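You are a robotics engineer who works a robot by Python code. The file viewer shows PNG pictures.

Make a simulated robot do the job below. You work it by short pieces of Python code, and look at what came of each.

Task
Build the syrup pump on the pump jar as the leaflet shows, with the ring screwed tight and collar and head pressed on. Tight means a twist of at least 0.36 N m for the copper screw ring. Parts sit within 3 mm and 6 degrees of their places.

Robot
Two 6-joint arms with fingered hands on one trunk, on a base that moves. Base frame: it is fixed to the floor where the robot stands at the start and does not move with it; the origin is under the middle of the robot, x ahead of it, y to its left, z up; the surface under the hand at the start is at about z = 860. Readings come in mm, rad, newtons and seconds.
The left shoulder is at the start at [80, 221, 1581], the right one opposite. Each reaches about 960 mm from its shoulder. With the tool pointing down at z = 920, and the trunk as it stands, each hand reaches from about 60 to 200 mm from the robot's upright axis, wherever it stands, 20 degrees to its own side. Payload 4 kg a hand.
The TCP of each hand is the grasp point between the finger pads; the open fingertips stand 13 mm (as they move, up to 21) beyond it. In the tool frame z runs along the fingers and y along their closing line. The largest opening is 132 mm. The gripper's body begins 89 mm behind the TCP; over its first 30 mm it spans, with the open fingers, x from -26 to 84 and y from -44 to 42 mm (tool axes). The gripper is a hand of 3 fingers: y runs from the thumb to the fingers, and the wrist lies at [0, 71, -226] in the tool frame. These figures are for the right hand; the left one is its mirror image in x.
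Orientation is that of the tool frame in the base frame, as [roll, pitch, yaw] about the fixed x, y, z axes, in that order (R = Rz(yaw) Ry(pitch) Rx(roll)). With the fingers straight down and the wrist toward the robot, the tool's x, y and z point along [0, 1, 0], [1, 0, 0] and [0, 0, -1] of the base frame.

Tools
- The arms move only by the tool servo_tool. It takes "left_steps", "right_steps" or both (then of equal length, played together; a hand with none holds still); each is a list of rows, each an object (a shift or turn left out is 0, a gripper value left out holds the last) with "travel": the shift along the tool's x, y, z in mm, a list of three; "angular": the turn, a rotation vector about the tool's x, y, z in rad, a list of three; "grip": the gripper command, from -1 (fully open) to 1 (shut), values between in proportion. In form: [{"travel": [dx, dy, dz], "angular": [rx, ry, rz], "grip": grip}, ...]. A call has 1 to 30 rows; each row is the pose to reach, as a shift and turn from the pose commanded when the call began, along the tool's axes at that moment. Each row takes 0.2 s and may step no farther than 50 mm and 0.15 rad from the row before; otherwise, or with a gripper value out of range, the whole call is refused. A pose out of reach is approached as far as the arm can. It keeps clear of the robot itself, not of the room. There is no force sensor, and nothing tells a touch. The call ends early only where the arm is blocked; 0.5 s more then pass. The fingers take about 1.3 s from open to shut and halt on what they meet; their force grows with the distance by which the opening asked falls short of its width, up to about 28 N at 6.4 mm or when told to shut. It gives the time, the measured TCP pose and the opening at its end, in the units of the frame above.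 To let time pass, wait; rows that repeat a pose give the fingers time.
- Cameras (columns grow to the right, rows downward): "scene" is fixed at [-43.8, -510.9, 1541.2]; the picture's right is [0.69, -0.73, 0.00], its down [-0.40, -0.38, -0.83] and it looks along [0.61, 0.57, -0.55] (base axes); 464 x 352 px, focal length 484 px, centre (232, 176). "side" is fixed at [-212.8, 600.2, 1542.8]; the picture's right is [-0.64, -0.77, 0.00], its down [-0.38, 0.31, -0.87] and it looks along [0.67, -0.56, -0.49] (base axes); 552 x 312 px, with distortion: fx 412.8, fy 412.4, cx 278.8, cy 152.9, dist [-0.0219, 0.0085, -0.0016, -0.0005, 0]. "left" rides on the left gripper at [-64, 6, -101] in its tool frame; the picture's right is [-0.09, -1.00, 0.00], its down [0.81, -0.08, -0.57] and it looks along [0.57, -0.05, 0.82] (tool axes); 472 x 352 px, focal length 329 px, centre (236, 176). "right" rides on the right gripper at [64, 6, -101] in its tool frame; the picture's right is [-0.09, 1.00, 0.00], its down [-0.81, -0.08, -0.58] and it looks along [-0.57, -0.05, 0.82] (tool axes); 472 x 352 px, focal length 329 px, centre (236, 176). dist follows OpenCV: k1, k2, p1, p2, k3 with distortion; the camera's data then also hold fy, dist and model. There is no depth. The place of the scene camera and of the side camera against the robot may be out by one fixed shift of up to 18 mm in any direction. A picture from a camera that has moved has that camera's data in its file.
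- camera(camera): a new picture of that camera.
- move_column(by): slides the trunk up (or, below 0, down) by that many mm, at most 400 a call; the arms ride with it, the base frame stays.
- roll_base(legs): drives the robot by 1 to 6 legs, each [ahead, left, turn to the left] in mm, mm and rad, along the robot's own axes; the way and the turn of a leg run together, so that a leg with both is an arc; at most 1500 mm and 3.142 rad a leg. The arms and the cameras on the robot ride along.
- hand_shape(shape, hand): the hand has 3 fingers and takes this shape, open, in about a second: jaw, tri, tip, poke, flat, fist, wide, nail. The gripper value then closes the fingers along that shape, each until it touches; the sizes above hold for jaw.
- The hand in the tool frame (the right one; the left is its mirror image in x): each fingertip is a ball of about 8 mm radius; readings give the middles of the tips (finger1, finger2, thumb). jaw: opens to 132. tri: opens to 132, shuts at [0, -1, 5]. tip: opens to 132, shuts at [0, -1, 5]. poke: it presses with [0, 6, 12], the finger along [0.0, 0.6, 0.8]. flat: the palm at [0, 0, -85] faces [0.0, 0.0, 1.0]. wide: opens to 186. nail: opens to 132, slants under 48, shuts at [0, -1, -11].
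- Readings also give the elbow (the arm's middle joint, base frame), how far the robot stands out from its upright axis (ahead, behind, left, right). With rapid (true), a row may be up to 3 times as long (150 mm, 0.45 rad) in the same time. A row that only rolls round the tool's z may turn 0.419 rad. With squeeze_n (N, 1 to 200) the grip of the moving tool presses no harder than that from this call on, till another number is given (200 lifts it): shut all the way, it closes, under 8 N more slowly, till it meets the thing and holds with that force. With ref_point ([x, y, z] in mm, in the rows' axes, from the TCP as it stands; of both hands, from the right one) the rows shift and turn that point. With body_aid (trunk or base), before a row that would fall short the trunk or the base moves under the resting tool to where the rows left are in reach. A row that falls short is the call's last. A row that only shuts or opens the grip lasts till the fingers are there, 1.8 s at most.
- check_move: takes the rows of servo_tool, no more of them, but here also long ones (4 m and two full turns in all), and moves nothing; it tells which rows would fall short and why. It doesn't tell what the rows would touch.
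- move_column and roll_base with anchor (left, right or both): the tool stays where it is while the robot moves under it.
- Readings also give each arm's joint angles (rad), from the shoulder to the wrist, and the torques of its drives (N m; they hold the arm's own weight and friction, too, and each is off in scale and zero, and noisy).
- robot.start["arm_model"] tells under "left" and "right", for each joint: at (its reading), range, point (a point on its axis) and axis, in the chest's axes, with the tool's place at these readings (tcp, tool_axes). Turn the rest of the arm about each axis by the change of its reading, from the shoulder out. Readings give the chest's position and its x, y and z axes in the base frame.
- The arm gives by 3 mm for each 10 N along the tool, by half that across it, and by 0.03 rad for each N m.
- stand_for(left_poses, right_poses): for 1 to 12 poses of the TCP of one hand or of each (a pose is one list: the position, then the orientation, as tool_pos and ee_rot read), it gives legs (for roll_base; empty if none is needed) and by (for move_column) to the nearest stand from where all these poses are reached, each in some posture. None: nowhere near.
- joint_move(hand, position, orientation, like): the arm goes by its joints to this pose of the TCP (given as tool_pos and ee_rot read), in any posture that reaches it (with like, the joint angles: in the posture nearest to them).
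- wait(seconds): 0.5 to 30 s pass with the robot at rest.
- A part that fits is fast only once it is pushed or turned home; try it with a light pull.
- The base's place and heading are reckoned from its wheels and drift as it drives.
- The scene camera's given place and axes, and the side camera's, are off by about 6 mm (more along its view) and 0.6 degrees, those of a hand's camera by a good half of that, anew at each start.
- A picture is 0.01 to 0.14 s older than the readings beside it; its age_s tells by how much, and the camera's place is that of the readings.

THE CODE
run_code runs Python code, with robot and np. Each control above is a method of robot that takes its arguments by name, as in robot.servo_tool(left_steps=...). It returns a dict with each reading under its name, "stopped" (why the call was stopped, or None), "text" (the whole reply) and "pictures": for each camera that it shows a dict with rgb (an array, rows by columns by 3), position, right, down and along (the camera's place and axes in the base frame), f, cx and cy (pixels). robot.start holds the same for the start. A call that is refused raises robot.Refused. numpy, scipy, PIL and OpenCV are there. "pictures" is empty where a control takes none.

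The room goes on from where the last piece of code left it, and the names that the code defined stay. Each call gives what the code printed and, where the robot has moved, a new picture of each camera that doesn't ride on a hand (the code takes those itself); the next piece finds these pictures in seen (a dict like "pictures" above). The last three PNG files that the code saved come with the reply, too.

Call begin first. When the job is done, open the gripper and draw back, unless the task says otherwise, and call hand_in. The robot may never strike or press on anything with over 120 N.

Request:
begin()

```text
The code runs in /workdir/runs/start0.
t: 0.0
left_tool_pos: [442.6, 593.1, 986.2]
left_ee_rot: [-3.14, 0.0, 1.571]
left_gripper_width: 131.8
left_shape: jaw
left_fingertips: [[-11.9, 73.3, 5.1], [12.3, 73.6, 4.9], [0.1, -75.5, 4.3]]
left_joint angles: [0.714, 0.56, 0.0, 0.918, -0.478, -1.993, -0.796]
left_joint torques: [-0.62, 16.87, 0.07, 7.6, -0.17, -0.43, 0.09]
left_elbow: [255.1, 373.7, 1283.0]
right_tool_pos: [614.9, -291.4, 986.1]
right_ee_rot: [-3.139, -0.001, 1.571]
right_gripper_width: 132.0
right_shape: jaw
right_fingertips: [[12.3, 73.8, 4.6], [-11.9, 74.3, 5.5], [-0.3, -75.2, 4.2]]
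right_joint angles: [0.119, 0.749, 0.0, 0.583, -0.084, -2.023, -0.129]
right_joint torques: [0.63, 19.68, -0.97, 6.64, -0.06, -0.45, 0.08]
right_elbow: [361.2, -251.9, 1331.6]
trunk travel left (down, up): [-833.0, 7.0]
robot x, y, heading: [-2.6, 1.2, -0.001]
stands out: [744.0, 290.0, 650.0, 335.0]
chest position: [5.1, 1.8, 1581.4]
chest axes: [[1.0, 0.0, -0.0032], [0.0, 1.0, -0.0008], [0.0032, 0.0008, 1.0]]
at 0 s; pictures: scene, side
```

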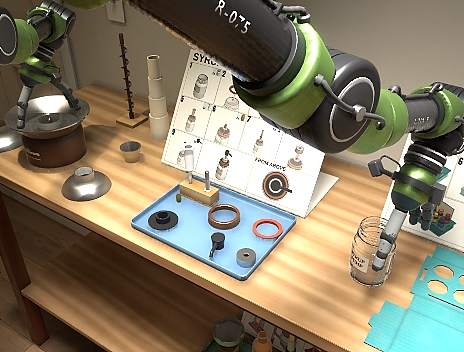

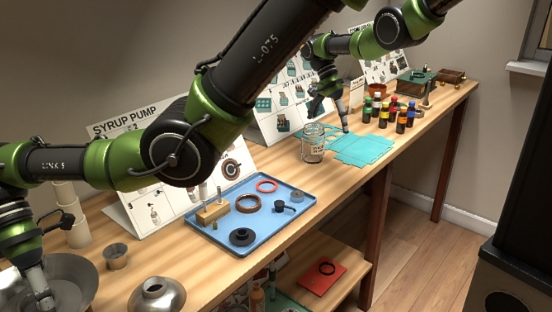

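```python
import numpy as np, cv2, json
from PIL import Image
print(robot.start.keys())
print(json.dumps(robot.start["arm_model"], default=lambda o: np.asarray(o).tolist()))
for k,v in robot.start["pictures"].items():
    print(k, {a:b for a,b in v.items() if a!='rgb'})
def save(p,name,s=2):
    im=Image.fromarray(np.asarray(p['rgb']).astype(np.uint8))
    im=im.resize((im.width*s,im.height*s),Image.BICUBIC); im.save(name)
r=robot.camera(camera='left'); save(r['pictures']['left'],'l.png'); print(r['text'])
r=robot.camera(camera='right'); save(r['pictures']['right'],'r.png')
save(robot.start['pictures']['scene'],'s.png',3)
```

```text
dict_keys(['stopped', 'text', 't', 'left_tool_pos', 'left_ee_rot', 'left_gripper_width', 'left_shape', 'left_fingertips', 'left_joint angles', 'left_joint torques', 'left_elbow', 'right_tool_pos', 'right_ee_rot', 'right_gripper_width', 'right_shape', 'right_fingertips', 'right_joint angles', 'right_joint torques', 'right_elbow', 'trunk travel left (down, up)', 'robot x, y, heading', 'stands out', 'chest position', 'chest axes', 'pictures', 'arm_model'])
{"left": {"at": [0.71367, 0.55955, 0.0, 0.91717, -0.47839, -1.99369, -0.79622], "range": [[-1.8675, 1.8675], [-1.15192, 2.16421], [0.0, 0.0], [0.03491, 2.56563], [-2.86234, 2.86234], [-2.00713, 2.00713], [-3.00197, 3.00197]], "point": [[74.6, 219.5, 104.2], [75.0, 219.6, 0.6], [120.4, 258.7, -94.6], [250.7, 371.2, -296.4], [330.5, 440.2, -344.2], [505.6, 591.8, -365.3], [460.9, 591.8, -419.2]], "axis": [[-0.0032, -0.0008, 1.0], [0.6547, -0.7559, 0.0015], [0.0, 0.0, 0.0], [0.6547, -0.7559, 0.0015], [-0.7529, -0.6519, 0.091], [0.55, -0.699, -0.4571], [0.6387, -0.0006, 0.7695]], "slides": [false, false, false, false, false, false, false], "tcp": [436.1, 592.0, -591.3], "tool_axes": [[0.0, 1.0,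 0.0008], [1.0, 0.0, 0.0053], [0.0053, 0.0008, -1.0]]}, "right": {"at": [0.11868, 0.74805, 0.0, 0.58259, -0.08447, -2.02214, -0.12828], "range": [[-1.8675, 1.8675], [-1.15192, 2.16421], [0.0, 0.0], [0.03491, 2.56563], [-2.86234, 2.86234], [-2.00713, 2.00713], [-3.00197, 3.00197]], "point": [[74.6, -222.2, 103.8], [75.0, -222.1, 0.2], [151.2, -231.1, -82.0], [356.7, -255.4, -248.0], [453.5, -266.9, -310.5], [677.9, -293.6, -365.2], [633.2, -293.5, -419.0]], "axis": [[0.0032, 0.0008, -1.0], [-0.1185, -0.993, -0.0012], [0.0, 0.0, 0.0], [-0.1185, -0.993, -0.0012], [0.9652, -0.1149, -0.2348], [-0.0984, -0.9919, 0.0808], [-0.6389, 0.0007, -0.7693]], "slides": [false, false, false, false, false, false, false], "tcp": [608.4, -293.4, -591.1], "tool_axes": [[-0.0001, 1.0, 0.001], [1.0, 0.0001, 0.005], [0.005, 0.001, -1.0]]}}
scene {'position': array([ -43.8, -510.9, 1541.2]), 'right': array([ 0.6865, -0.7272,  0.    ]), 'down': array([-0.4031, -0.3805, -0.8323]), 'along': array([ 0.6052,  0.5713, -0.5543]), 'f': 483.6, 'cx': 232.0, 'cy': 176.0, 'age_s': 0.07}
right {'position': array([ 622. , -227.4, 1088.3]), 'right': array([ 0.9956, -0.0933, -0.0024]), 'down': array([-0.075 , -0.8142,  0.5758]), 'along': array([-0.0556, -0.573 , -0.8177]), 'f': 329.4, 'cx': 236.0, 'cy': 176.0, 'age_s': 0.052}
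left {'position': array([ 448.3,  529.9, 1086.1]), 'right': array([-0.9957, -0.0928,  0.0017]), 'down': array([-0.0748,  0.8139,  0.5762]), 'along': array([-0.0548,  0.5735, -0.8174]), 'f': 329.4, 'cx': 236.0, 'cy': 176.0, 'age_s': 0.053}
side {'position': array([-212.8,  600.2, 1542.8]), 'right': array([-0.6382, -0.7698,  0.    ]), 'down': array([-0.3763,  0.3119, -0.8724]), 'along': array([ 0.6716, -0.5568, -0.4888]), 'f': 412.8, 'cx': 278.8, 'cy': 152.9, 'fy': 412.4, 'dist': array([-0.0219,  0.0085, -0.0016, -0.0005,  0.    ]), 'model': 'radial', 'age_s': 0.071}
taken
at 0 s; pictures: l.png, r.png, s.png
```

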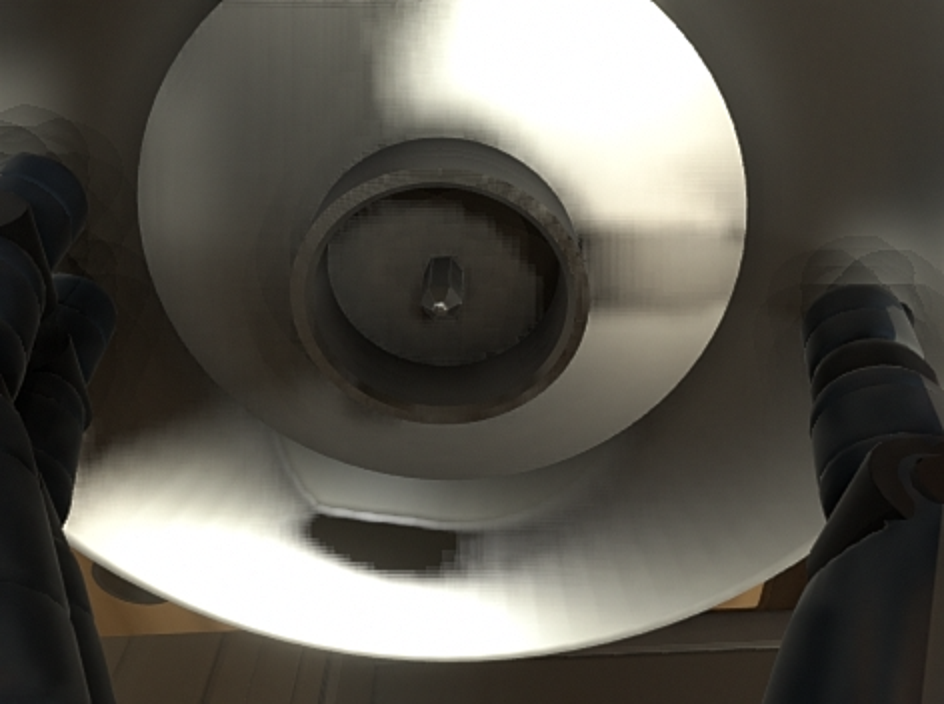

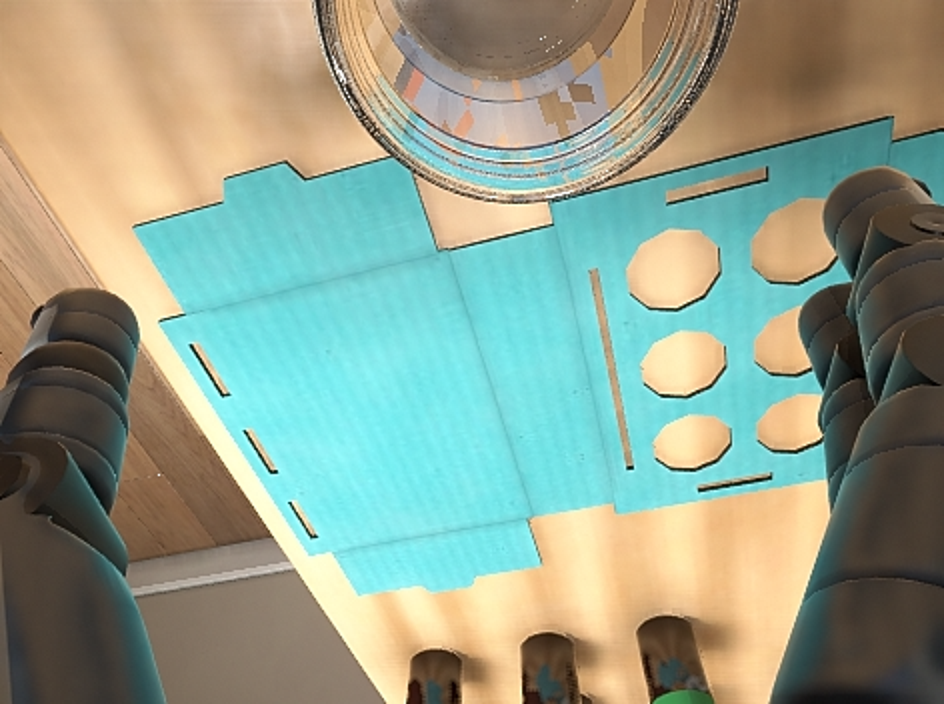

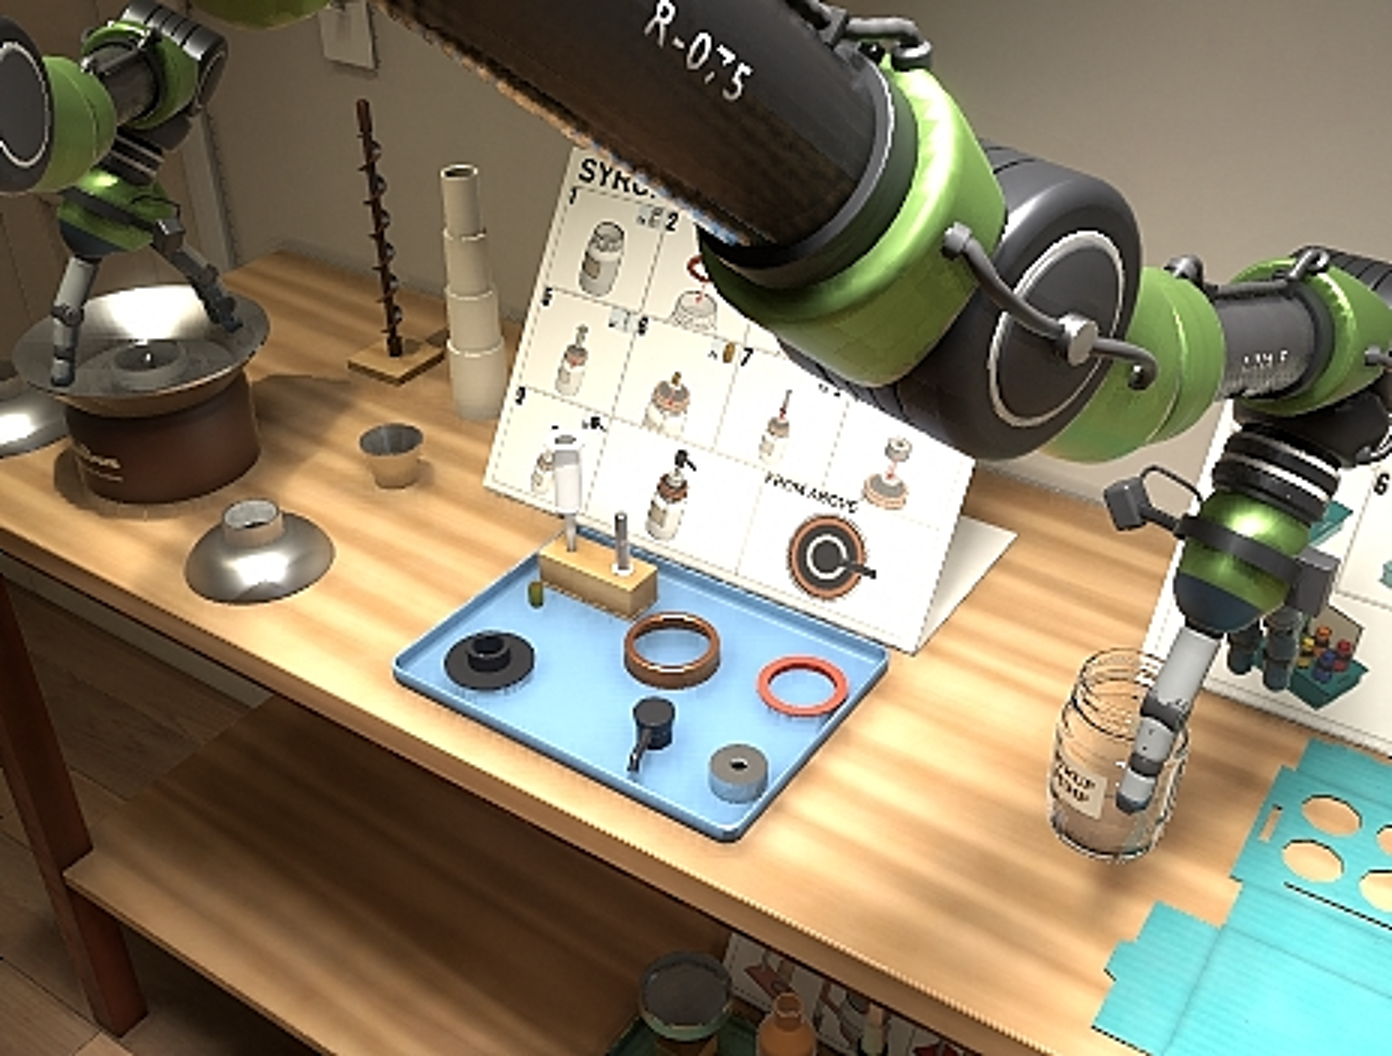

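```python
from scipy.spatial.transform import Rotation as Rot
def ray(p,u,v):
    if 'dist' in p and p.get('dist') is not None:
        K=np.array([[p['f'],0,p['cx']],[0,p['fy'],p['cy']],[0,0,1.]])
        x,y=cv2.undistortPoints(np.array([[[u,v]]],float),K,np.array(p['dist']))[0,0]
    else:
        x=(u-p['cx'])/p['f']; y=(v-p['cy'])/p['f']
    d=np.array(p['along'])+x*np.array(p['right'])+y*np.array(p['down'])
    return np.array(p['position'],float), d/np.linalg.norm(d)
def onz(p,u,v,z):
    o,d=ray(p,u,v); return o+d*(z-o[2])/d[2]
def proj(p,X):
    X=np.atleast_2d(np.array(X,float))-np.array(p['position'])
    a=X@np.array(p['along']); x=X@np.array(p['right'])/a; y=X@np.array(p['down'])/a
    if 'dist' in p and p.get('dist') is not None:
        k1,k2,p1,p2,k3=p['dist']; r2=x*x+y*y; f=1+k1*r2+k2*r2**2+k3*r2**3
        x,y=x*f+2*p1*x*y+p2*(r2+2*x*x), y*f+p1*(r2+2*y*y)+2*p2*x*y
        return np.c_[p['cx']+p['f']*x,p['cy']+p['fy']*y]
    return np.c_[p['cx']+p['f']*x,p['cy']+p['f']*y]
def tri(obs):
    A=np.zeros((3,3));b=np.zeros(3)
    for p,u,v in obs:
        o,d=ray(p,u,v);M=np.eye(3)-np.outer(d,d);A+=M;b+=M@o
    X=np.linalg.solve(A,b)
    return X,[np.round(proj(p,X)[0]-[u,v],1) for p,u,v in obs]
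np.set_printoptions(precision=2,suppress=True,linewidth=150)
S0=robot.start['pictures']['scene'];D0=robot.start['pictures']['side']
for n,(u,v,z) in dict(edge1=(0,540,860),edge2=(1200,1050,860),jar=(1105,820,860),trayFL=(395,670,870),trayFR=(730,835,870),trayBR=(888,660,870),trayBL=(575,530,870),leafL=(485,485,860),leafR=(918,652,860),gasket=(802,686,865),ring=(672,645,875),lid=(490,660,865),head=(654,715,880),collar=(738,765,875),spring=(536,603,865),block=(597,562,890),cup=(392,470,860),dome=(260,565,865),tubes=(478,405,860),auger=(395,360,865),fount=(165,460,860)).items():
    print(n,onz(S0,u/3,v/3,z))
print(tri([(S0,802/3,686/3),(D0,266,186)]))
print(tri([(S0,1115/3,680/3),(D0,313,128)]))
save(D0,'d.png',3)
```

```text
edge1 [287.01 602.23 860.  ]
edge2 [ 513.64 -365.87  860.  ]
jar [ 633.42 -237.49  860.  ]
trayFL [403.11 212.21 870.  ]
trayFR [448.73 -75.57 870.  ]
trayBR [658.67 -41.67 870.  ]
trayBL [617.66 252.11 870.  ]
leafL [621.55 374.43 860.  ]
leafR [692.25 -45.28 860.  ]
gasket [597.29 -11.06 865.  ]
ring [557.98  81.57 875.  ]
lid [461.77 175.94 865.  ]
head [489.26  32.1  880.  ]
collar [495.93 -39.83 875.  ]
spring [532.02 204.36 865.  ]
block [579.14 183.65 890.  ]
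cup [580.45 455.14 860.  ]
dome [412.79 405.7  865.  ]
tubes [711.31 492.91 860.  ]
auger [708.49 620.58 865.  ]
fount [449.07 619.78 860.  ]
(array([590.55, -14.99, 867.72]), [array([-0.5,  1.3]), array([-0.5, -0.9])])
(array([ 621.21, -229.76,  978.15]), [array([-0.4,  1. ]), array([-0.3, -0.6])])
at 0 s; pictures: d.png
```

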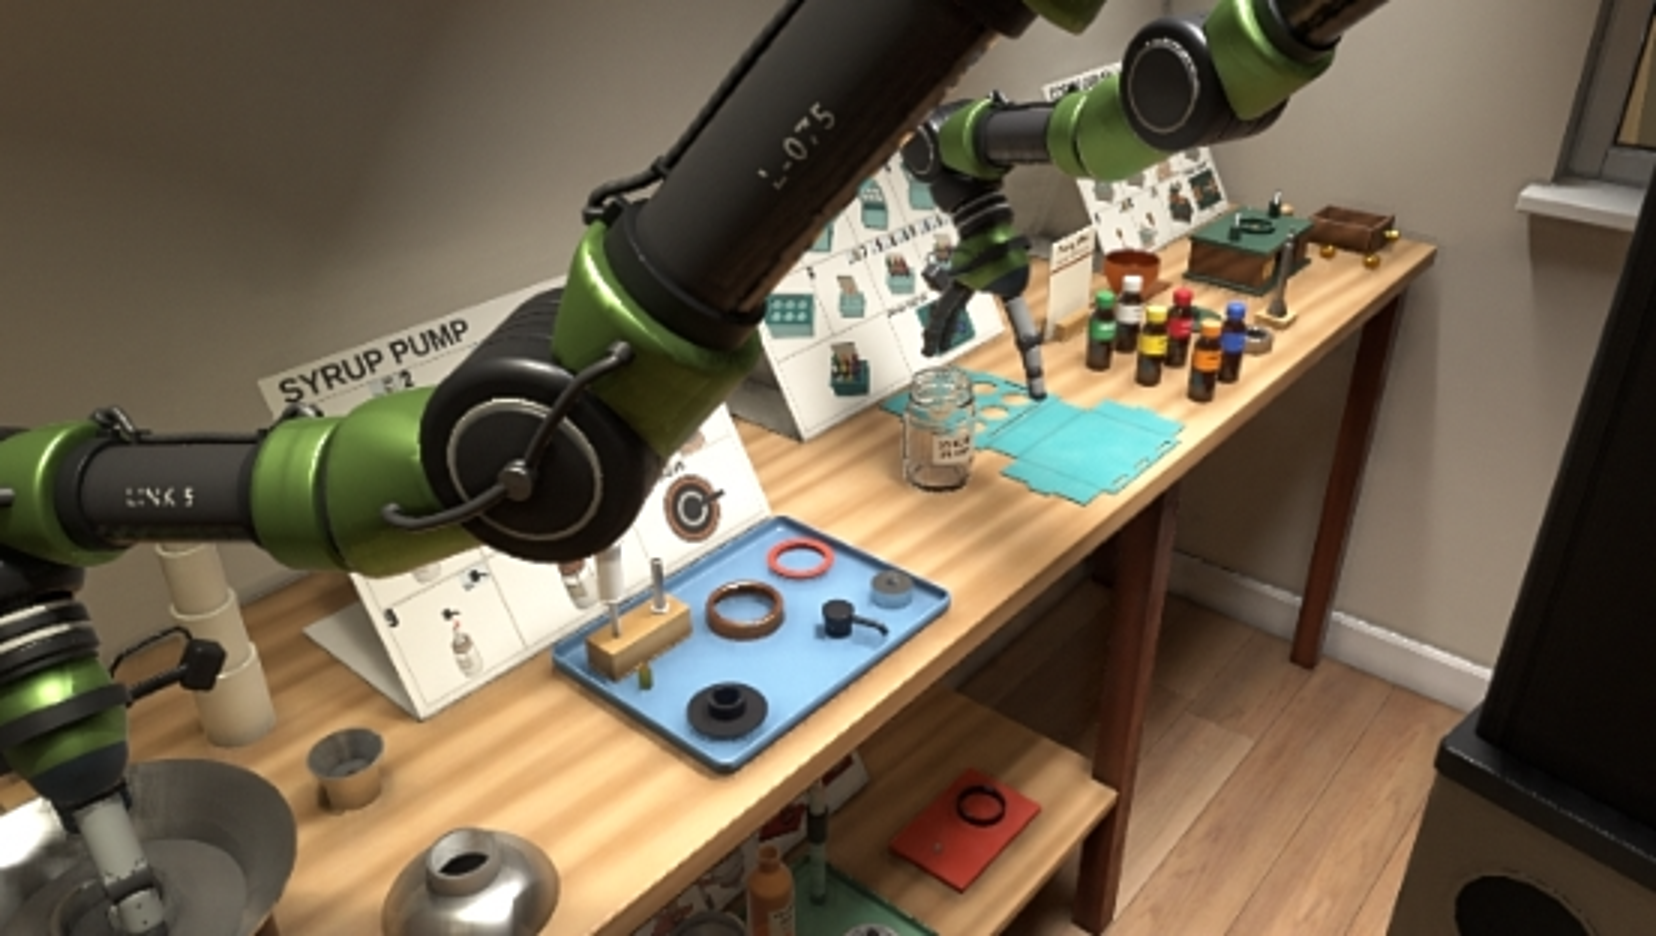

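```python
from scipy.optimize import least_squares
AM=robot.start['arm_model']
ST={'r':robot.start}
def upd(r):
    if 'left_tool_pos' in r: ST['r']=r
    return r
def Rrpy(e): return Rot.from_euler('xyz',e).as_matrix()
def rpy(R): return Rot.from_matrix(R).as_euler('xyz')
def pose(h):
    r=ST['r']; return np.array(r[h+'_tool_pos'],float),Rrpy(r[h+'_ee_rot'])
def chest():
    r=ST['r']; return np.array(r['chest position'],float),np.array(r['chest axes'],float).T
def fk(h,q,ch=None,pts=False):
    m=AM[h]; R=np.eye(3);t=np.zeros(3);P=[]
    for i in range(7):
        a=np.array(m['axis'][i],float);p=np.array(m['point'][i],float)
        P.append(R@p+t)
        if i==2: continue
        Ri=Rot.from_rotvec(a/np.linalg.norm(a)*(q[i]-m['at'][i])).as_matrix()
        t=t+R@(p-Ri@p);R=R@Ri
    c,C=ch if ch is not None else chest()
    pos=c+C@(R@np.array(m['tcp'])+t); RR=C@R@np.array(m['tool_axes'],float).T
    if pts: return pos,RR,[c+C@p for p in P]
    return pos,RR
IDX=[0,1,3,4,5,6]
def ik(h,pos,R,q0,ch=None):
    rg=np.array(AM[h]['range'])[IDX]
    def full(x):
        q=np.zeros(7);q[IDX]=x;return q
    def f(x):
        p,Rr=fk(h,full(x),ch)
        return np.r_[p-pos,200*Rot.from_matrix(Rr@R.T).as_rotvec()]
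    x0=np.clip(np.array(q0)[IDX],rg[:,0]+1e-3,rg[:,1]-1e-3)
    s=least_squares(f,x0,bounds=(rg[:,0],rg[:,1]),max_nfev=60)
    return full(s.x),np.linalg.norm(s.fun)
def down(yaw): return Rrpy([np.pi,0,yaw])
def Q(h): return np.array(ST['r'][h+'_joint angles'])
for h in ('left','right'):
    print(fk(h,Q(h))[0],pose(h)[0])
for h,P in (('right',[621,-230,1000]),('right',[520,50,880]),('left',[520,50,880]),('left',[621,-230,1000])):
    print(h,P)
    for sg in (1,-1):
        q=Q(h)
        for d in range(0,271,30):
            y=90+sg*d
            q,e=ik(h,np.array(P),down(np.radians(y)),q)
            print('  ',y,q,round(e,1))
```

```text
[439.74 593.84 988.65] [442.6 593.1 986.2]
[ 612.1  -292.13  989.26] [ 614.9 -291.4  986.1]
right [621, -230, 1000]
   90 [ 0.02  0.81  0.    0.48 -0.01 -2.01 -0.02] 4.6
   120 [-0.04  0.72  0.    0.67 -0.33 -2.01 -0.53] 1.8
   150 [-0.09  0.59  0.    0.9  -0.58 -1.88 -1.03] 0.0
   180 [-0.11  0.47  0.    1.11 -0.69 -1.64 -1.48] 0.0
   210 [-0.1   0.35  0.    1.28 -0.64 -1.35 -1.94] 0.0
   240 [-0.05  0.27  0.    1.4  -0.41 -1.09 -2.48] 0.0
   270 [-0.02  0.24  0.    1.44 -0.12 -0.97 -3.  ] 21.4
   300 [-0.15  0.18  0.    1.43 -0.3  -0.84 -3.  ] 112.9
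   330 [-0.25  0.05  0.    1.36 -0.68 -0.39 -3.  ] 194.3
   360 [ 0.15  0.47  0.    1.09 -2.45  1.66 -1.69] 0.0
   90 [ 0.02  0.81  0.    0.48 -0.01 -2.01 -0.02] 4.6
   60 [ 0.07  0.73  0.    0.65  0.31 -2.01  0.49] 2.4
   30 [ 0.12  0.6   0.    0.88  0.57 -1.89  0.99] 0.0
   0 [ 0.15  0.47  0.    1.09  0.69 -1.66  1.45] 0.0
   -30 [ 0.14  0.36  0.    1.27  0.65 -1.37  1.91] 0.0
   -60 [ 0.09  0.27  0.    1.39  0.43 -1.11  2.44] 0.0
   -90 [ 0.05  0.24  0.    1.44  0.11 -0.98  3.  ] 14.9
   -120 [ 0.17  0.19  0.    1.43  0.29 -0.85  3.  ] 106.8
   -150 [ 0.29  0.06  0.    1.37  0.64 -0.45  3.  ] 189.4
   -180 [-0.11  0.47  0.    1.1   2.45  1.64  1.66] 0.0
right [520, 50, 880]
   90 [-0.49  0.77  0.    0.21  0.31 -1.55  0.39] 18.9
   120 [-0.55  0.78  0.    0.21  0.02 -1.6   0.02] 23.6
   150 [-0.61  0.77  0.    0.21 -0.28 -1.56 -0.35] 19.8
   180 [-0.66  0.76  0.    0.21 -0.54 -1.43 -0.71] 7.9
   210 [-0.69  0.82  0.    0.03 -0.77 -1.16 -0.98] 8.0
   240 [-0.69  0.8   0.    0.03 -0.92 -0.91 -1.31] 28.7
   270 [-0.65  0.79  0.    0.03 -0.91 -0.58 -1.77] 47.4
   300 [-0.56  0.79  0.    0.03 -0.12 -0.29 -3.  ] 56.2
   330 [-0.66  0.74  0.    0.03 -0.45 -0.18 -3.  ] 87.5
   360 [-0.41  0.8   0.    0.03 -2.21  0.88 -1.79] 30.8
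   90 [-0.49  0.77  0.    0.21  0.31 -1.55  0.39] 18.9
   60 [-0.44  0.76  0.    0.21  0.56 -1.42  0.74] 6.3
   30 [-0.41  0.82  0.    0.03  0.79 -1.14  1.01] 10.0
   0 [-0.41  0.8   0.    0.03  0.93 -0.88  1.35] 30.8
   -30 [-0.46  0.79  0.    0.03  0.89 -0.54  1.84] 48.9
   -60 [-0.53  0.78  0.    0.03  0.15 -0.29  3.  ] 56.9
   -90 [-0.44  0.73  0.    0.03  0.49 -0.15  3.  ] 92.4
   -120 [-0.69  0.8   0.    0.03  2.22  0.91  1.83] 28.7
   -150 [-0.69  0.82  0.    0.03  2.37  1.16  2.17] 8.0
   -180 [-0.66  0.76  0.    0.21  2.6   1.43  2.43] 7.9
left [520, 50, 880]
   90 [-0.32  0.67  0.    0.37  0.21 -1.71  0.28] 0.0
   120 [-0.27  0.52  0.    0.64  0.48 -1.68  0.72] 0.0
   150 [-0.23  0.38  0.    0.88  0.66 -1.51  1.15] 0.0
   180 [-0.22  0.25  0.    1.07  0.73 -1.23  1.58] 0.0
   210 [-0.27  0.15  0.    1.2   0.61 -0.91  2.09] 0.0
   240 [-0.34  0.1   0.    1.27  0.18 -0.68  2.86] 0.0
   270 [-0.23  0.07  0.    1.25  0.29 -0.58  3.  ] 68.8
   300 [-0.13  0.02  0.    1.12  0.65 -0.25  3.  ] 140.6
   330 [-0.52  0.3   0.    0.99  2.42  1.36  1.75] 0.0
   360 [-0.5   0.44  0.    0.78  2.54  1.6   2.17] 0.0
   90 [-0.32  0.67  0.    0.37  0.21 -1.71  0.28] 0.0
   60 [-0.39  0.75  0.    0.21 -0.09 -1.65 -0.11] 0.3
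   30 [-0.46  0.58  0.    0.53 -0.37 -1.71 -0.53] 0.0
   0 [-0.5   0.44  0.    0.78 -0.6  -1.6  -0.97] 0.0
   -30 [-0.52  0.3   0.    0.99 -0.72 -1.36 -1.39] 0.0
   -60 [-0.5   0.19  0.    1.16 -0.69 -1.05 -1.85] 0.0
   -90 [-0.43  0.11  0.    1.25 -0.41 -0.75 -2.5 ] 0.0
   -120 [-0.45  0.09  0.    1.26 -0.19 -0.64 -3.  ] 35.5
   -150 [-0.58  0.04  0.    1.2  -0.47 -0.43 -3.  ] 112.5
   -180 [-0.22  0.25  0.    1.07 -2.42  1.23 -1.57] 0.0
left [621, -230, 1000]
   90 [-0.64  1.    0.    0.21  0.39 -1.51  0.55] 79.3
   120 [-0.61  0.99  0.    0.21  0.63 -1.33  0.94] 63.5
   150 [-0.6   0.97  0.    0.21  0.77 -1.09  1.31] 42.9
   180 [-0.62  0.96  0.    0.21  0.78 -0.81  1.74] 22.3
   210 [-0.66  0.96  0.    0.21  0.49 -0.54  2.41] 7.8
   240 [-0.65  1.03  0.    0.03  0.22 -0.33  3.  ] 33.8
   270 [-0.59  0.97  0.    0.03  0.57 -0.17  3.  ] 106.9
   300 [-0.78  0.97  0.    0.21  2.35  1.    1.7 ] 35.5
   330 [-0.78  0.98  0.    0.21  2.46  1.26  2.08] 56.6
   360 [-0.76  1.    0.    0.21  2.66  1.46  2.46] 74.6
   90 [-0.64  1.    0.    0.21  0.39 -1.51  0.55] 79.3
   60 [-0.68  1.01  0.    0.21  0.1  -1.6   0.14] 87.3
   30 [-0.72  1.01  0.    0.21 -0.21 -1.58 -0.28] 85.6
   0 [-0.76  1.    0.    0.21 -0.48 -1.46 -0.69] 74.6
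   -30 [-0.78  0.98  0.    0.21 -0.69 -1.26 -1.06] 56.6
   -60 [-0.78  0.97  0.    0.21 -0.79 -1.   -1.45] 35.5
   -90 [-0.76  0.96  0.    0.21 -0.73 -0.71 -1.93] 16.3
   -120 [-0.71  0.96  0.    0.21 -0.27 -0.47 -2.76] 5.4
   -150 [-0.76  1.02  0.    0.03 -0.33 -0.3  -3.  ] 59.8
   -180 [-0.81  0.93  0.    0.03 -0.73 -0.06 -3.  ] 129.0
at 0 s; pictures: none, as the robot has not moved
```

```python
CMD={}
def sync(h=None):
    for hh in ([h] if h else ['left','right']): CMD[hh]=pose(hh)
sync()
def brief(r):
    s=f"t={r['t']} stopped={r['stopped']}"
    for h in ('left','right'):
        s+=f"\n {h}: {np.array(r[h+'_tool_pos'])} rpy {np.degrees(r[h+'_ee_rot'])} w={r[h+'_gripper_width']} q={np.array(r[h+'_joint angles'])}"
    print(s)
def interp(p0,R0,p1,R1,step=30,astep=0.12,n=None):
    rv=Rot.from_matrix(R0.T@R1).as_rotvec()
    if n is None: n=max(1,int(np.ceil(max(np.linalg.norm(p1-p0)/step,np.linalg.norm(rv)/astep)-1e-6)))
    return [(p0+(p1-p0)*k/n,R0@Rot.from_rotvec(rv*k/n).as_matrix()) for k in range(1,n+1)]
def rows_for(h,path,grip=None):
    p0,R0=CMD[h];rows=[]
    for i,(p,R) in enumerate(path):
        d={'travel':[float(x) for x in R0.T@(p-p0)],'angular':[float(x) for x in Rot.from_matrix(R0.T@R).as_rotvec()]}
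        if grip is not None: d['grip']=float(grip)
        rows.append(d)
    return rows
def play(h,path,grip=None,verbose=True,**kw):
    for i in range(0,len(path),30):
        seg=path[i:i+30]
        r=upd(robot.servo_tool(**{h+'_steps':rows_for(h,seg,grip)},**kw))
        CMD[h]=seg[-1]
        if r['stopped']:
            print('STOPPED',r['stopped']); print(r['text'][:600]); sync(h); break
    if verbose:
        p,R=pose(h); print(h,'at',p,'rpy',np.degrees(rpy(R)),'err',p-CMD[h][0],'aerr',np.degrees(Rot.from_matrix(R@CMD[h][1].T).as_rotvec()),'w',r[h+'_gripper_width'],'t',r['t'])
    return r
def mkpath(h,wps,step=30,astep=0.12):
    p0,R0=CMD[h];path=[]
    for p,R in wps:
        p=p0 if p is None else np.array(p,float); R=R0 if R is None else R
        path+=interp(p0,R0,p,R,step,astep);p0,R0=p,R
    return path
def go(h,p=None,R=None,step=30,astep=0.12,grip=None,**kw):
    return play(h,mkpath(h,[(p,R)],step,astep),grip,**kw)
def sim(h,path,every=3,ch=None,q=None):
    q=Q(h) if q is None else q;mx=0
    for i,(p,R) in enumerate(path):
        q,e=ik(h,p,R,q,ch);mx=max(mx,e)
        if every and (i%every==0 or i==len(path)-1): print('  ',i,p,q,round(e,1),'elbow',fk(h,q,ch,pts=True)[2][3])
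    return mx
def tiltR(yaw,tilt,az=0):
    # fingers lean toward base azimuth az by tilt
    ax=np.array([np.sin(az),-np.cos(az),0.])
    return Rot.from_rotvec(ax*tilt).as_matrix()@down(yaw)
rad=np.radians
print(tiltR(0,0.5)[:,2])
pl=mkpath('left',[([442,593,1060],tiltR(rad(90),rad(15),rad(40))),([442,560,1130],tiltR(rad(40),rad(20),rad(20))),([430,380,1130],tiltR(0,rad(20),0))])
sim('left',pl,1)
pr=mkpath('right',[([600,-300,1060],tiltR(rad(90),rad(15),0)),([560,-300,1120],tiltR(rad(130),rad(20),0)),([480,-250,1130],tiltR(rad(180),rad(20),0))])
sim('right',pr,1)
print(robot.check_move(left_steps=rows_for('left',pl))['text'])
print(robot.check_move(right_steps=rows_for('right',pr))['text'])
```

```text
[ 0.48 -0.   -0.88]
   0 [ 442.4   593.07 1010.8 ] [ 0.71  0.48  0.    1.11 -0.49 -2.01 -0.82] 5.9 elbow [ 236.84  356.59 1266.59]
   1 [ 442.2   593.03 1035.4 ] [ 0.71  0.4   0.    1.31 -0.49 -2.01 -0.83] 11.1 elbow [ 216.9   340.08 1251.03]
   2 [ 442.  593. 1060.] [ 0.72  0.34  0.    1.47 -0.49 -2.01 -0.84] 12.7 elbow [ 201.21  326.79 1240.57]
   3 [ 442.    588.88 1068.75] [ 0.7   0.32  0.    1.53 -0.53 -2.01 -0.94] 6.7 elbow [ 198.77  321.71 1238.19]
   4 [ 442.    584.75 1077.5 ] [ 0.69  0.31  0.    1.58 -0.57 -2.01 -1.04] 0.0 elbow [ 196.92  317.44 1236.34]
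   5 [ 442.    580.62 1086.25] [ 0.68  0.29  0.    1.64 -0.6  -1.97 -1.14] 0.0 elbow [ 191.01  310.85 1232.64]
   6 [ 442.   576.5 1095. ] [ 0.67  0.26  0.    1.69 -0.61 -1.93 -1.24] 0.0 elbow [ 185.04  304.68 1229.28]
   7 [ 442.    572.38 1103.75] [ 0.66  0.24  0.    1.75 -0.62 -1.88 -1.34] 0.0 elbow [ 179.05  298.94 1226.25]
   8 [ 442.    568.25 1112.5 ] [ 0.66  0.22  0.    1.8  -0.62 -1.84 -1.43] 0.0 elbow [ 173.12  293.66 1223.55]
   9 [ 442.    564.12 1121.25] [ 0.66  0.2   0.    1.85 -0.62 -1.79 -1.53] 0.0 elbow [ 167.34  288.84 1221.16]
   10 [ 442.  560. 1130.] [ 0.66  0.18  0.    1.9  -0.6  -1.75 -1.62] 0.0 elbow [ 161.77  284.5  1219.08]
   11 [ 440.29  534.29 1130.  ] [ 0.62  0.12  0.    1.97 -0.6  -1.72 -1.67] 0.0 elbow [ 146.91  269.01 1213.71]
   12 [ 438.57  508.57 1130.  ] [ 0.58  0.06  0.    2.03 -0.59 -1.69 -1.72] 0.0 elbow [ 131.52  254.9  1209.7 ]
   13 [ 436.86  482.86 1130.  ] [ 0.53  0.01  0.    2.09 -0.58 -1.66 -1.76] 0.0 elbow [ 115.71  242.38 1206.94]
   14 [ 435.14  457.14 1130.  ] [ 0.48 -0.04  0.    2.14 -0.57 -1.63 -1.8 ] 0.0 elbow [  99.61  231.64 1205.32]
   15 [ 433.43  431.43 1130.  ] [ 0.43 -0.09  0.    2.19 -0.57 -1.6  -1.84] 0.0 elbow [  83.44  222.92 1204.69]
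   16 [ 431.71  405.71 1130.  ] [ 0.37 -0.14  0.    2.23 -0.56 -1.57 -1.87] 0.0 elbow [  67.47  216.42 1204.92]
   17 [ 430.  380. 1130.] [ 0.31 -0.18  0.    2.27 -0.56 -1.54 -1.9 ] 0.0 elbow [  52.04  212.32 1205.83]
   0 [ 609.93 -294.27 1010.73] [ 0.13  0.76  0.    0.6  -0.08 -2.01 -0.14] 22.6 elbow [ 363.06 -256.6  1335.19]
   1 [ 604.97 -297.13 1035.37] [ 0.14  0.48  0.    1.13 -0.08 -2.01 -0.18] 42.3 elbow [ 285.77 -249.61 1267.04]
   2 [ 600. -300. 1060.] [ 0.15  0.34  0.    1.41 -0.07 -2.01 -0.19] 46.5 elbow [ 240.7  -245.23 1241.46]
   3 [ 593.33 -300.   1070.  ] [ 0.14  0.3   0.    1.5  -0.16 -2.01 -0.32] 48.1 elbow [ 226.49 -241.38 1234.85]
   4 [ 586.67 -300.   1080.  ] [ 0.13  0.27  0.    1.58 -0.24 -2.01 -0.45] 47.5 elbow [ 214.69 -238.18 1229.92]
   5 [ 580. -300. 1090.] [ 0.12  0.24  0.    1.65 -0.32 -2.01 -0.59] 45.0 elbow [ 205.01 -235.49 1226.24]
   6 [ 573.33 -300.   1100.  ] [ 0.11  0.22  0.    1.72 -0.39 -2.01 -0.71] 40.8 elbow [ 197.18 -233.2  1223.5 ]
   7 [ 566.67 -300.   1110.  ] [ 0.1   0.2   0.    1.78 -0.45 -2.01 -0.84] 35.2 elbow [ 190.92 -231.23 1221.44]
   8 [ 560. -300. 1120.] [ 0.09  0.19  0.    1.83 -0.51 -2.01 -0.96] 28.4 elbow [ 185.98 -229.54 1219.91]
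   9 [ 550.   -293.75 1121.25] [ 0.06  0.16  0.    1.87 -0.56 -2.01 -1.06] 21.3 elbow [ 178.52 -226.26 1217.74]
   10 [ 540.  -287.5 1122.5] [ 0.03  0.14  0.    1.91 -0.61 -2.01 -1.15] 13.5 elbow [ 171.4  -223.29 1215.85]
   11 [ 530.   -281.25 1123.75] [ 0.    0.13  0.    1.95 -0.66 -2.01 -1.24] 5.3 elbow [ 164.53 -220.62 1214.2 ]
   12 [ 520. -275. 1125.] [-0.02  0.1   0.    1.99 -0.69 -1.99 -1.32] 0.0 elbow [ 154.54 -218.49 1212.05]
   13 [ 510.   -268.75 1126.25] [-0.05  0.06  0.    2.03 -0.71 -1.94 -1.39] 0.0 elbow [ 138.81 -217.37 1209.23]
   14 [ 500.  -262.5 1127.5] [-0.07  0.01  0.    2.08 -0.73 -1.89 -1.47] 0.0 elbow [ 122.73 -217.07 1207.05]
   15 [ 490.   -256.25 1128.75] [-0.1  -0.03  0.    2.12 -0.75 -1.83 -1.53] 0.0 elbow [ 106.36 -217.61 1205.54]
   16 [ 480. -250. 1130.] [-0.13 -0.07  0.    2.17 -0.75 -1.78 -1.6 ] 0.0 elbow [  89.8  -219.03 1204.74]
left hand would fall short: row 1, 2, 3, 4, 5 (row 1: joint 5 at its end (1 is at the shoulder); short by 14.0 mm and 0.035 rad; another posture of the arm reaches the last pose; with body_aid the robot looks for a place from which the rows are in reach)
left fingertips at the last pose, as now bent (base frame): [[419.0, 305.0, 1122.0], [441.0, 305.0, 1130.0], [430.0, 454.0, 1127.0]]
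right hand would fall short: row 1, 2, 3, 4, 5, 6, 7, 8, 9, 10, 11, 12, 13, 14, 15, 16, 17 (row 1: joint 5 at its end (1 is at the shoulder); short by 25.0 mm and 0.087 rad; another posture of the arm reaches the last pose; with body_aid the robot looks for a place from which the rows are in reach)
right fingertips at the last pose, as now bent (base frame): [[468.0, -177.0, 1122.0], [490.0, -177.0, 1130.0], [479.0, -326.0, 1127.0]]
at 0 s; pictures: scene, side
```

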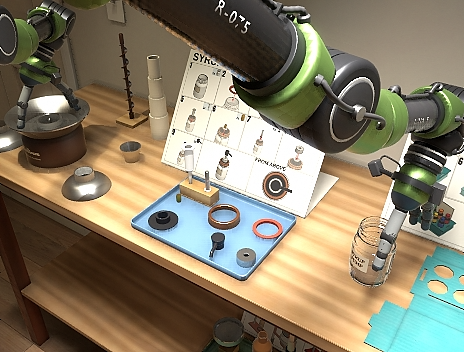

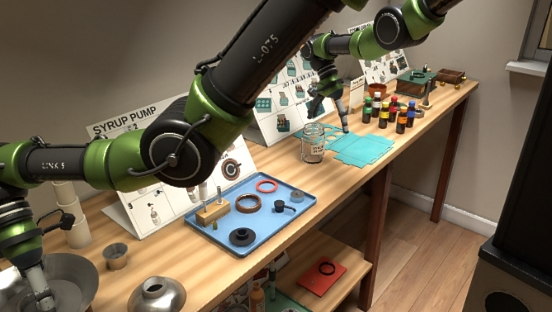

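```python
pl=mkpath('left',[([442,593,1060],tiltR(rad(80),rad(24),rad(40))),([442,560,1130],tiltR(rad(40),rad(25),rad(20))),([430,380,1130],tiltR(0,rad(25),0))])
sim('left',pl,1)
pr=mkpath('right',[([600,-310,1060],tiltR(rad(90),rad(32),0)),([560,-300,1120],tiltR(rad(130),rad(36),0)),([480,-250,1130],tiltR(rad(180),rad(25),0))])
sim('right',pr,1)
print(robot.check_move(left_steps=rows_for('left',pl))['text'])
print(robot.check_move(right_steps=rows_for('right',pr))['text'])
```

```text
0 [ 442.45  593.08 1004.65] [ 0.7   0.47  0.    1.13 -0.51 -1.99 -0.83] 0.0 elbow [ 234.43  352.04 1263.5 ]
   1 [ 442.3   593.05 1023.1 ] [ 0.7   0.38  0.    1.32 -0.53 -1.97 -0.87] 0.0 elbow [ 213.87  333.53 1247.52]
   2 [ 442.15  593.02 1041.55] [ 0.69  0.31  0.    1.47 -0.54 -1.93 -0.9 ] 0.0 elbow [ 195.16  317.25 1235.7 ]
   3 [ 442.  593. 1060.] [ 0.69  0.24  0.    1.61 -0.54 -1.88 -0.92] 0.0 elbow [ 177.5   302.39 1226.59]
   4 [ 442.    587.5  1071.67] [ 0.69  0.22  0.    1.67 -0.57 -1.85 -1.03] 0.0 elbow [ 171.46  296.17 1223.64]
   5 [ 442.    582.   1083.33] [ 0.68  0.2   0.    1.73 -0.58 -1.82 -1.14] 0.0 elbow [ 165.67  290.55 1221.08]
   6 [ 442.   576.5 1095. ] [ 0.68  0.17  0.    1.79 -0.59 -1.78 -1.25] 0.0 elbow [ 160.19  285.52 1218.9 ]
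   7 [ 442.    571.   1106.67] [ 0.67  0.16  0.    1.84 -0.59 -1.75 -1.36] 0.0 elbow [ 155.1   281.11 1217.07]
   8 [ 442.    565.5  1118.33] [ 0.67  0.14  0.    1.89 -0.58 -1.71 -1.46] 0.0 elbow [ 150.5   277.33 1215.55]
   9 [ 442.  560. 1130.] [ 0.67  0.13  0.    1.94 -0.57 -1.68 -1.57] 0.0 elbow [ 146.46  274.21 1214.34]
   10 [ 440.29  534.29 1130.  ] [ 0.63  0.07  0.    2.01 -0.56 -1.64 -1.62] 0.0 elbow [ 130.92  258.83 1209.99]
   11 [ 438.57  508.57 1130.  ] [ 0.59  0.01  0.    2.07 -0.55 -1.61 -1.67] 0.0 elbow [ 114.84  244.88 1207.01]
   12 [ 436.86  482.86 1130.  ] [ 0.55 -0.04  0.    2.13 -0.54 -1.57 -1.71] 0.0 elbow [  98.34  232.6  1205.28]
   13 [ 435.14  457.14 1130.  ] [ 0.5  -0.1   0.    2.18 -0.54 -1.54 -1.75] 0.0 elbow [  81.57  222.2  1204.67]
   14 [ 433.43  431.43 1130.  ] [ 0.45 -0.15  0.    2.22 -0.53 -1.5  -1.78] 0.0 elbow [  64.74  213.94 1205.06]
   15 [ 431.71  405.71 1130.  ] [ 0.39 -0.19  0.    2.26 -0.53 -1.47 -1.82] 0.0 elbow [  48.13  208.07 1206.27]
   16 [ 430.  380. 1130.] [ 0.33 -0.24  0.    2.29 -0.53 -1.44 -1.84] 0.0 elbow [  32.1   204.79 1208.11]
   0 [ 611.92 -295.12 1000.88] [ 0.13  0.67  0.    0.74 -0.08 -2.01 -0.15] 15.7 elbow [ 340.8  -254.38 1311.46]
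   1 [ 608.94 -298.84 1015.66] [ 0.14  0.48  0.    1.12 -0.07 -2.01 -0.17] 21.5 elbow [ 284.09 -250.01 1265.98]
   2 [ 605.96 -302.56 1030.44] [ 0.16  0.37  0.    1.34 -0.06 -2.01 -0.18] 16.7 elbow [ 249.63 -247.52 1246.  ]
   3 [ 602.98 -306.28 1045.22] [ 0.17  0.31  0.    1.49 -0.05 -2.01 -0.19] 8.2 elbow [ 226.84 -246.23 1235.32]
   4 [ 600. -310. 1060.] [ 0.19  0.25  0.    1.61 -0.03 -2.   -0.2 ] 0.0 elbow [ 208.   -245.2  1227.86]
   5 [ 593.33 -308.33 1070.  ] [ 0.17  0.23  0.    1.67 -0.11 -2.   -0.31] 0.0 elbow [ 199.58 -241.24 1224.67]
   6 [ 586.67 -306.67 1080.  ] [ 0.16  0.2   0.    1.73 -0.18 -2.   -0.41] 0.0 elbow [ 190.73 -237.58 1221.63]
   7 [ 580. -305. 1090.] [ 0.14  0.17  0.    1.79 -0.26 -1.99 -0.52] 0.0 elbow [ 181.45 -234.25 1218.77]
   8 [ 573.33 -303.33 1100.  ] [ 0.12  0.15  0.    1.85 -0.33 -1.97 -0.62] 0.0 elbow [ 171.74 -231.28 1216.09]
   9 [ 566.67 -301.67 1110.  ] [ 0.1   0.12  0.    1.9  -0.39 -1.95 -0.73] 0.0 elbow [ 161.59 -228.69 1213.63]
   10 [ 560. -300. 1120.] [ 0.09  0.09  0.    1.96 -0.45 -1.92 -0.83] 0.0 elbow [ 151.03 -226.49 1211.4 ]
   11 [ 550.   -293.75 1121.25] [ 0.06  0.06  0.    1.99 -0.5  -1.9  -0.92] 0.0 elbow [ 141.72 -224.23 1209.71]
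   12 [ 540.  -287.5 1122.5] [ 0.04  0.04  0.    2.02 -0.54 -1.88 -1.02] 0.0 elbow [ 132.08 -222.33 1208.22]
   13 [ 530.   -281.25 1123.75] [ 0.01  0.01  0.    2.05 -0.59 -1.85 -1.11] 0.0 elbow [ 122.12 -220.86 1206.97]
   14 [ 520. -275. 1125.] [-0.01 -0.02  0.    2.08 -0.63 -1.82 -1.2 ] 0.0 elbow [ 111.87 -219.86 1205.96]
   15 [ 510.   -268.75 1126.25] [-0.04 -0.04  0.    2.11 -0.66 -1.79 -1.28] 0.0 elbow [ 101.37 -219.39 1205.22]
   16 [ 500.  -262.5 1127.5] [-0.07 -0.07  0.    2.14 -0.7  -1.76 -1.36] 0.0 elbow [  90.64 -219.52 1204.77]
   17 [ 490.   -256.25 1128.75] [-0.1  -0.1   0.    2.17 -0.73 -1.73 -1.44] 0.0 elbow [  79.75 -220.29 1204.62]
   18 [ 480. -250. 1130.] [-0.13 -0.13  0.    2.2  -0.76 -1.7  -1.52] 0.0 elbow [  68.77 -221.78 1204.79]
every row is in reach
left fingertips at the last pose, as now bent (base frame): [[419.0, 305.0, 1121.0], [441.0, 305.0, 1131.0], [430.0, 454.0, 1127.0]]
right hand would fall short: row 1, 2, 3, 4, 5, 6, 7, 8, 9, 10, 11, 12, 13, 14, 15, 16, 17, 18, 19 (row 1: joint 5 at its end (1 is at the shoulder); short by 16.0 mm and 0.105 rad; another posture of the arm reaches the last pose; with body_aid the robot looks for a place from which the rows are in reach)
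right fingertips at the last pose, as now bent (base frame): [[469.0, -177.0, 1121.0], [490.0, -177.0, 1131.0], [479.0, -326.0, 1127.0]]
at 0 s; pictures: scene, side
```

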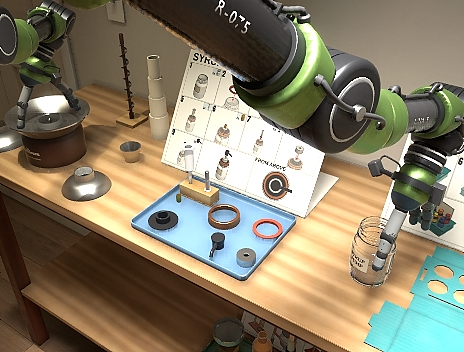

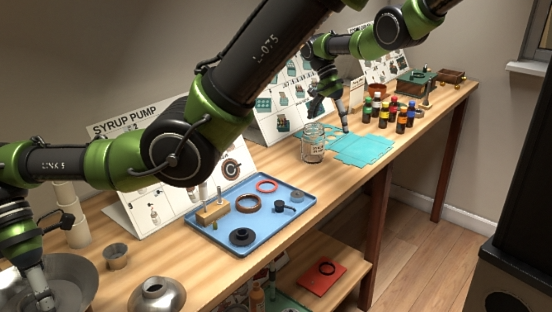

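```python
r=play('left',pl)
def jpath(h,qs,n=10):
    q0=Q(h);p0,R0=CMD[h];pf,Rf=fk(h,q0);dp=p0-pf;dR=R0@Rf.T;path=[]
    for q1 in qs:
        q1=np.array(q1,float)
        for k in range(1,n+1):
            p,R=fk(h,q0+(q1-q0)*k/n);path.append((p+dp,dR@R))
        q0=q1
    return path
pr=jpath('right',[[0.15,0.5,0,1.12,-0.07,-1.95,-0.17],[0.19,0.22,0,1.66,-0.03,-1.93,-0.2]],5)
for p,R in pr: print(p,np.degrees(rpy(R)),p+R@[0,-75,4],p+R@[0,75,4])
print(robot.check_move(right_steps=rows_for('right',pr))['text'])
```

```text
left at [ 429.   380.7 1130.3] rpy [179.79 -25.1    0.11] err [-1.   0.7  0.3] aerr [-0.19 -0.1   0.03] w 131.8 t 4.8
[ 624.65 -294.55  986.81] [176.    -0.02  90.07] [ 550.11 -294.64  977.59] [ 699.75 -294.45  988.05]
[ 632.82 -297.61  989.77] [171.86   0.07  90.15] [ 559.14 -297.83  975.18] [ 707.63 -297.4   996.43]
[ 639.33 -300.55  994.94] [167.72   0.23  90.26] [ 566.9  -300.95  975.07] [ 713.46 -300.17 1006.98]
[ 644.12 -303.32 1002.3 ] [163.58   0.46  90.37] [ 573.3  -303.98  977.27] [ 717.19 -302.71 1019.66]
[ 647.12 -305.89 1011.82] [159.46   0.76  90.48] [ 578.3  -306.87  981.75] [ 718.75 -304.99 1034.39]
[ 642.83 -307.38 1019.4 ] [156.22   0.72  90.36] [ 575.81 -308.22  985.5 ] [ 713.08 -306.61 1045.98]
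[ 636.94 -308.53 1028.75] [152.99   0.72  90.26] [ 571.94 -309.29  991.12] [ 705.57 -307.84 1059.25]
[ 629.47 -309.32 1039.84] [149.75   0.76  90.19] [ 566.69 -310.07  998.61] [ 696.27 -308.65 1074.16]
[ 620.44 -309.71 1052.65] [146.52   0.85  90.13] [ 560.09 -310.51 1007.95] [ 685.21 -308.99 1090.69]
[ 609.9  -309.66 1067.15] [143.29   0.99  90.1 ] [ 552.16 -310.59 1019.12] [ 672.42 -308.83 1108.77]
every row is in reach
right fingertips at the last pose, as now bent (base frame): [[670.0, -298.0, 1109.0], [670.0, -322.0, 1109.0], [550.0, -312.0, 1020.0]]
at 5 s; pictures: scene, side
```

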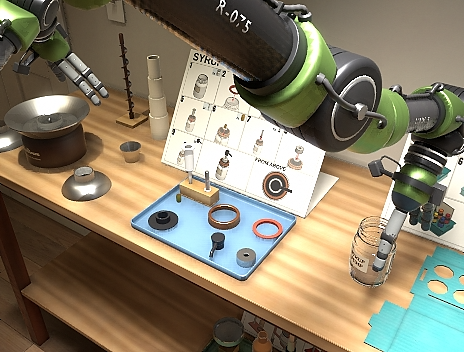

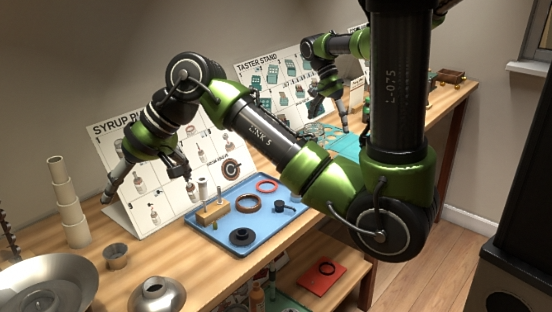

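```python
r=play('right',pr)
pr=mkpath('right',[([560,-300,1120],tiltR(rad(130),rad(38),0)),([480,-250,1130],tiltR(rad(180),rad(25),0))])
print(robot.check_move(right_steps=rows_for('right',pr))['text'])
r=play('right',pr)
PIC={}
def cam(c,name=None,s=2,rot=False):
    p=robot.camera(camera=c)['pictures'][c]
    if name:
        PIC[name]=p
        im=Image.fromarray(np.asarray(p['rgb']).astype(np.uint8))
        im=im.resize((im.width*s,im.height*s),Image.BICUBIC)
        if rot: im=im.rotate(180)
        im.save(name+'.png')
    return p
cam('left','l1',rot=True);cam('right','r1',rot=True);
```

```text
right at [ 605.6 -310.6 1066.5] rpy [143.35   1.03  90.18] err [-4.3  -0.94 -0.65] aerr [-0.04  0.06  0.08] w 132.0 t 8.0
every row is in reach
right fingertips at the last pose, as now bent (base frame): [[469.0, -177.0, 1121.0], [490.0, -177.0, 1131.0], [479.0, -326.0, 1127.0]]
right at [ 477.4 -250.1 1129.6] rpy [-179.97   25.15  179.97] err [-2.6 -0.1 -0.4] aerr [-0.03 -0.15 -0.05] w 132.0 t 11.2
at 11 s; pictures: scene, side, l1.png, r1.png
```

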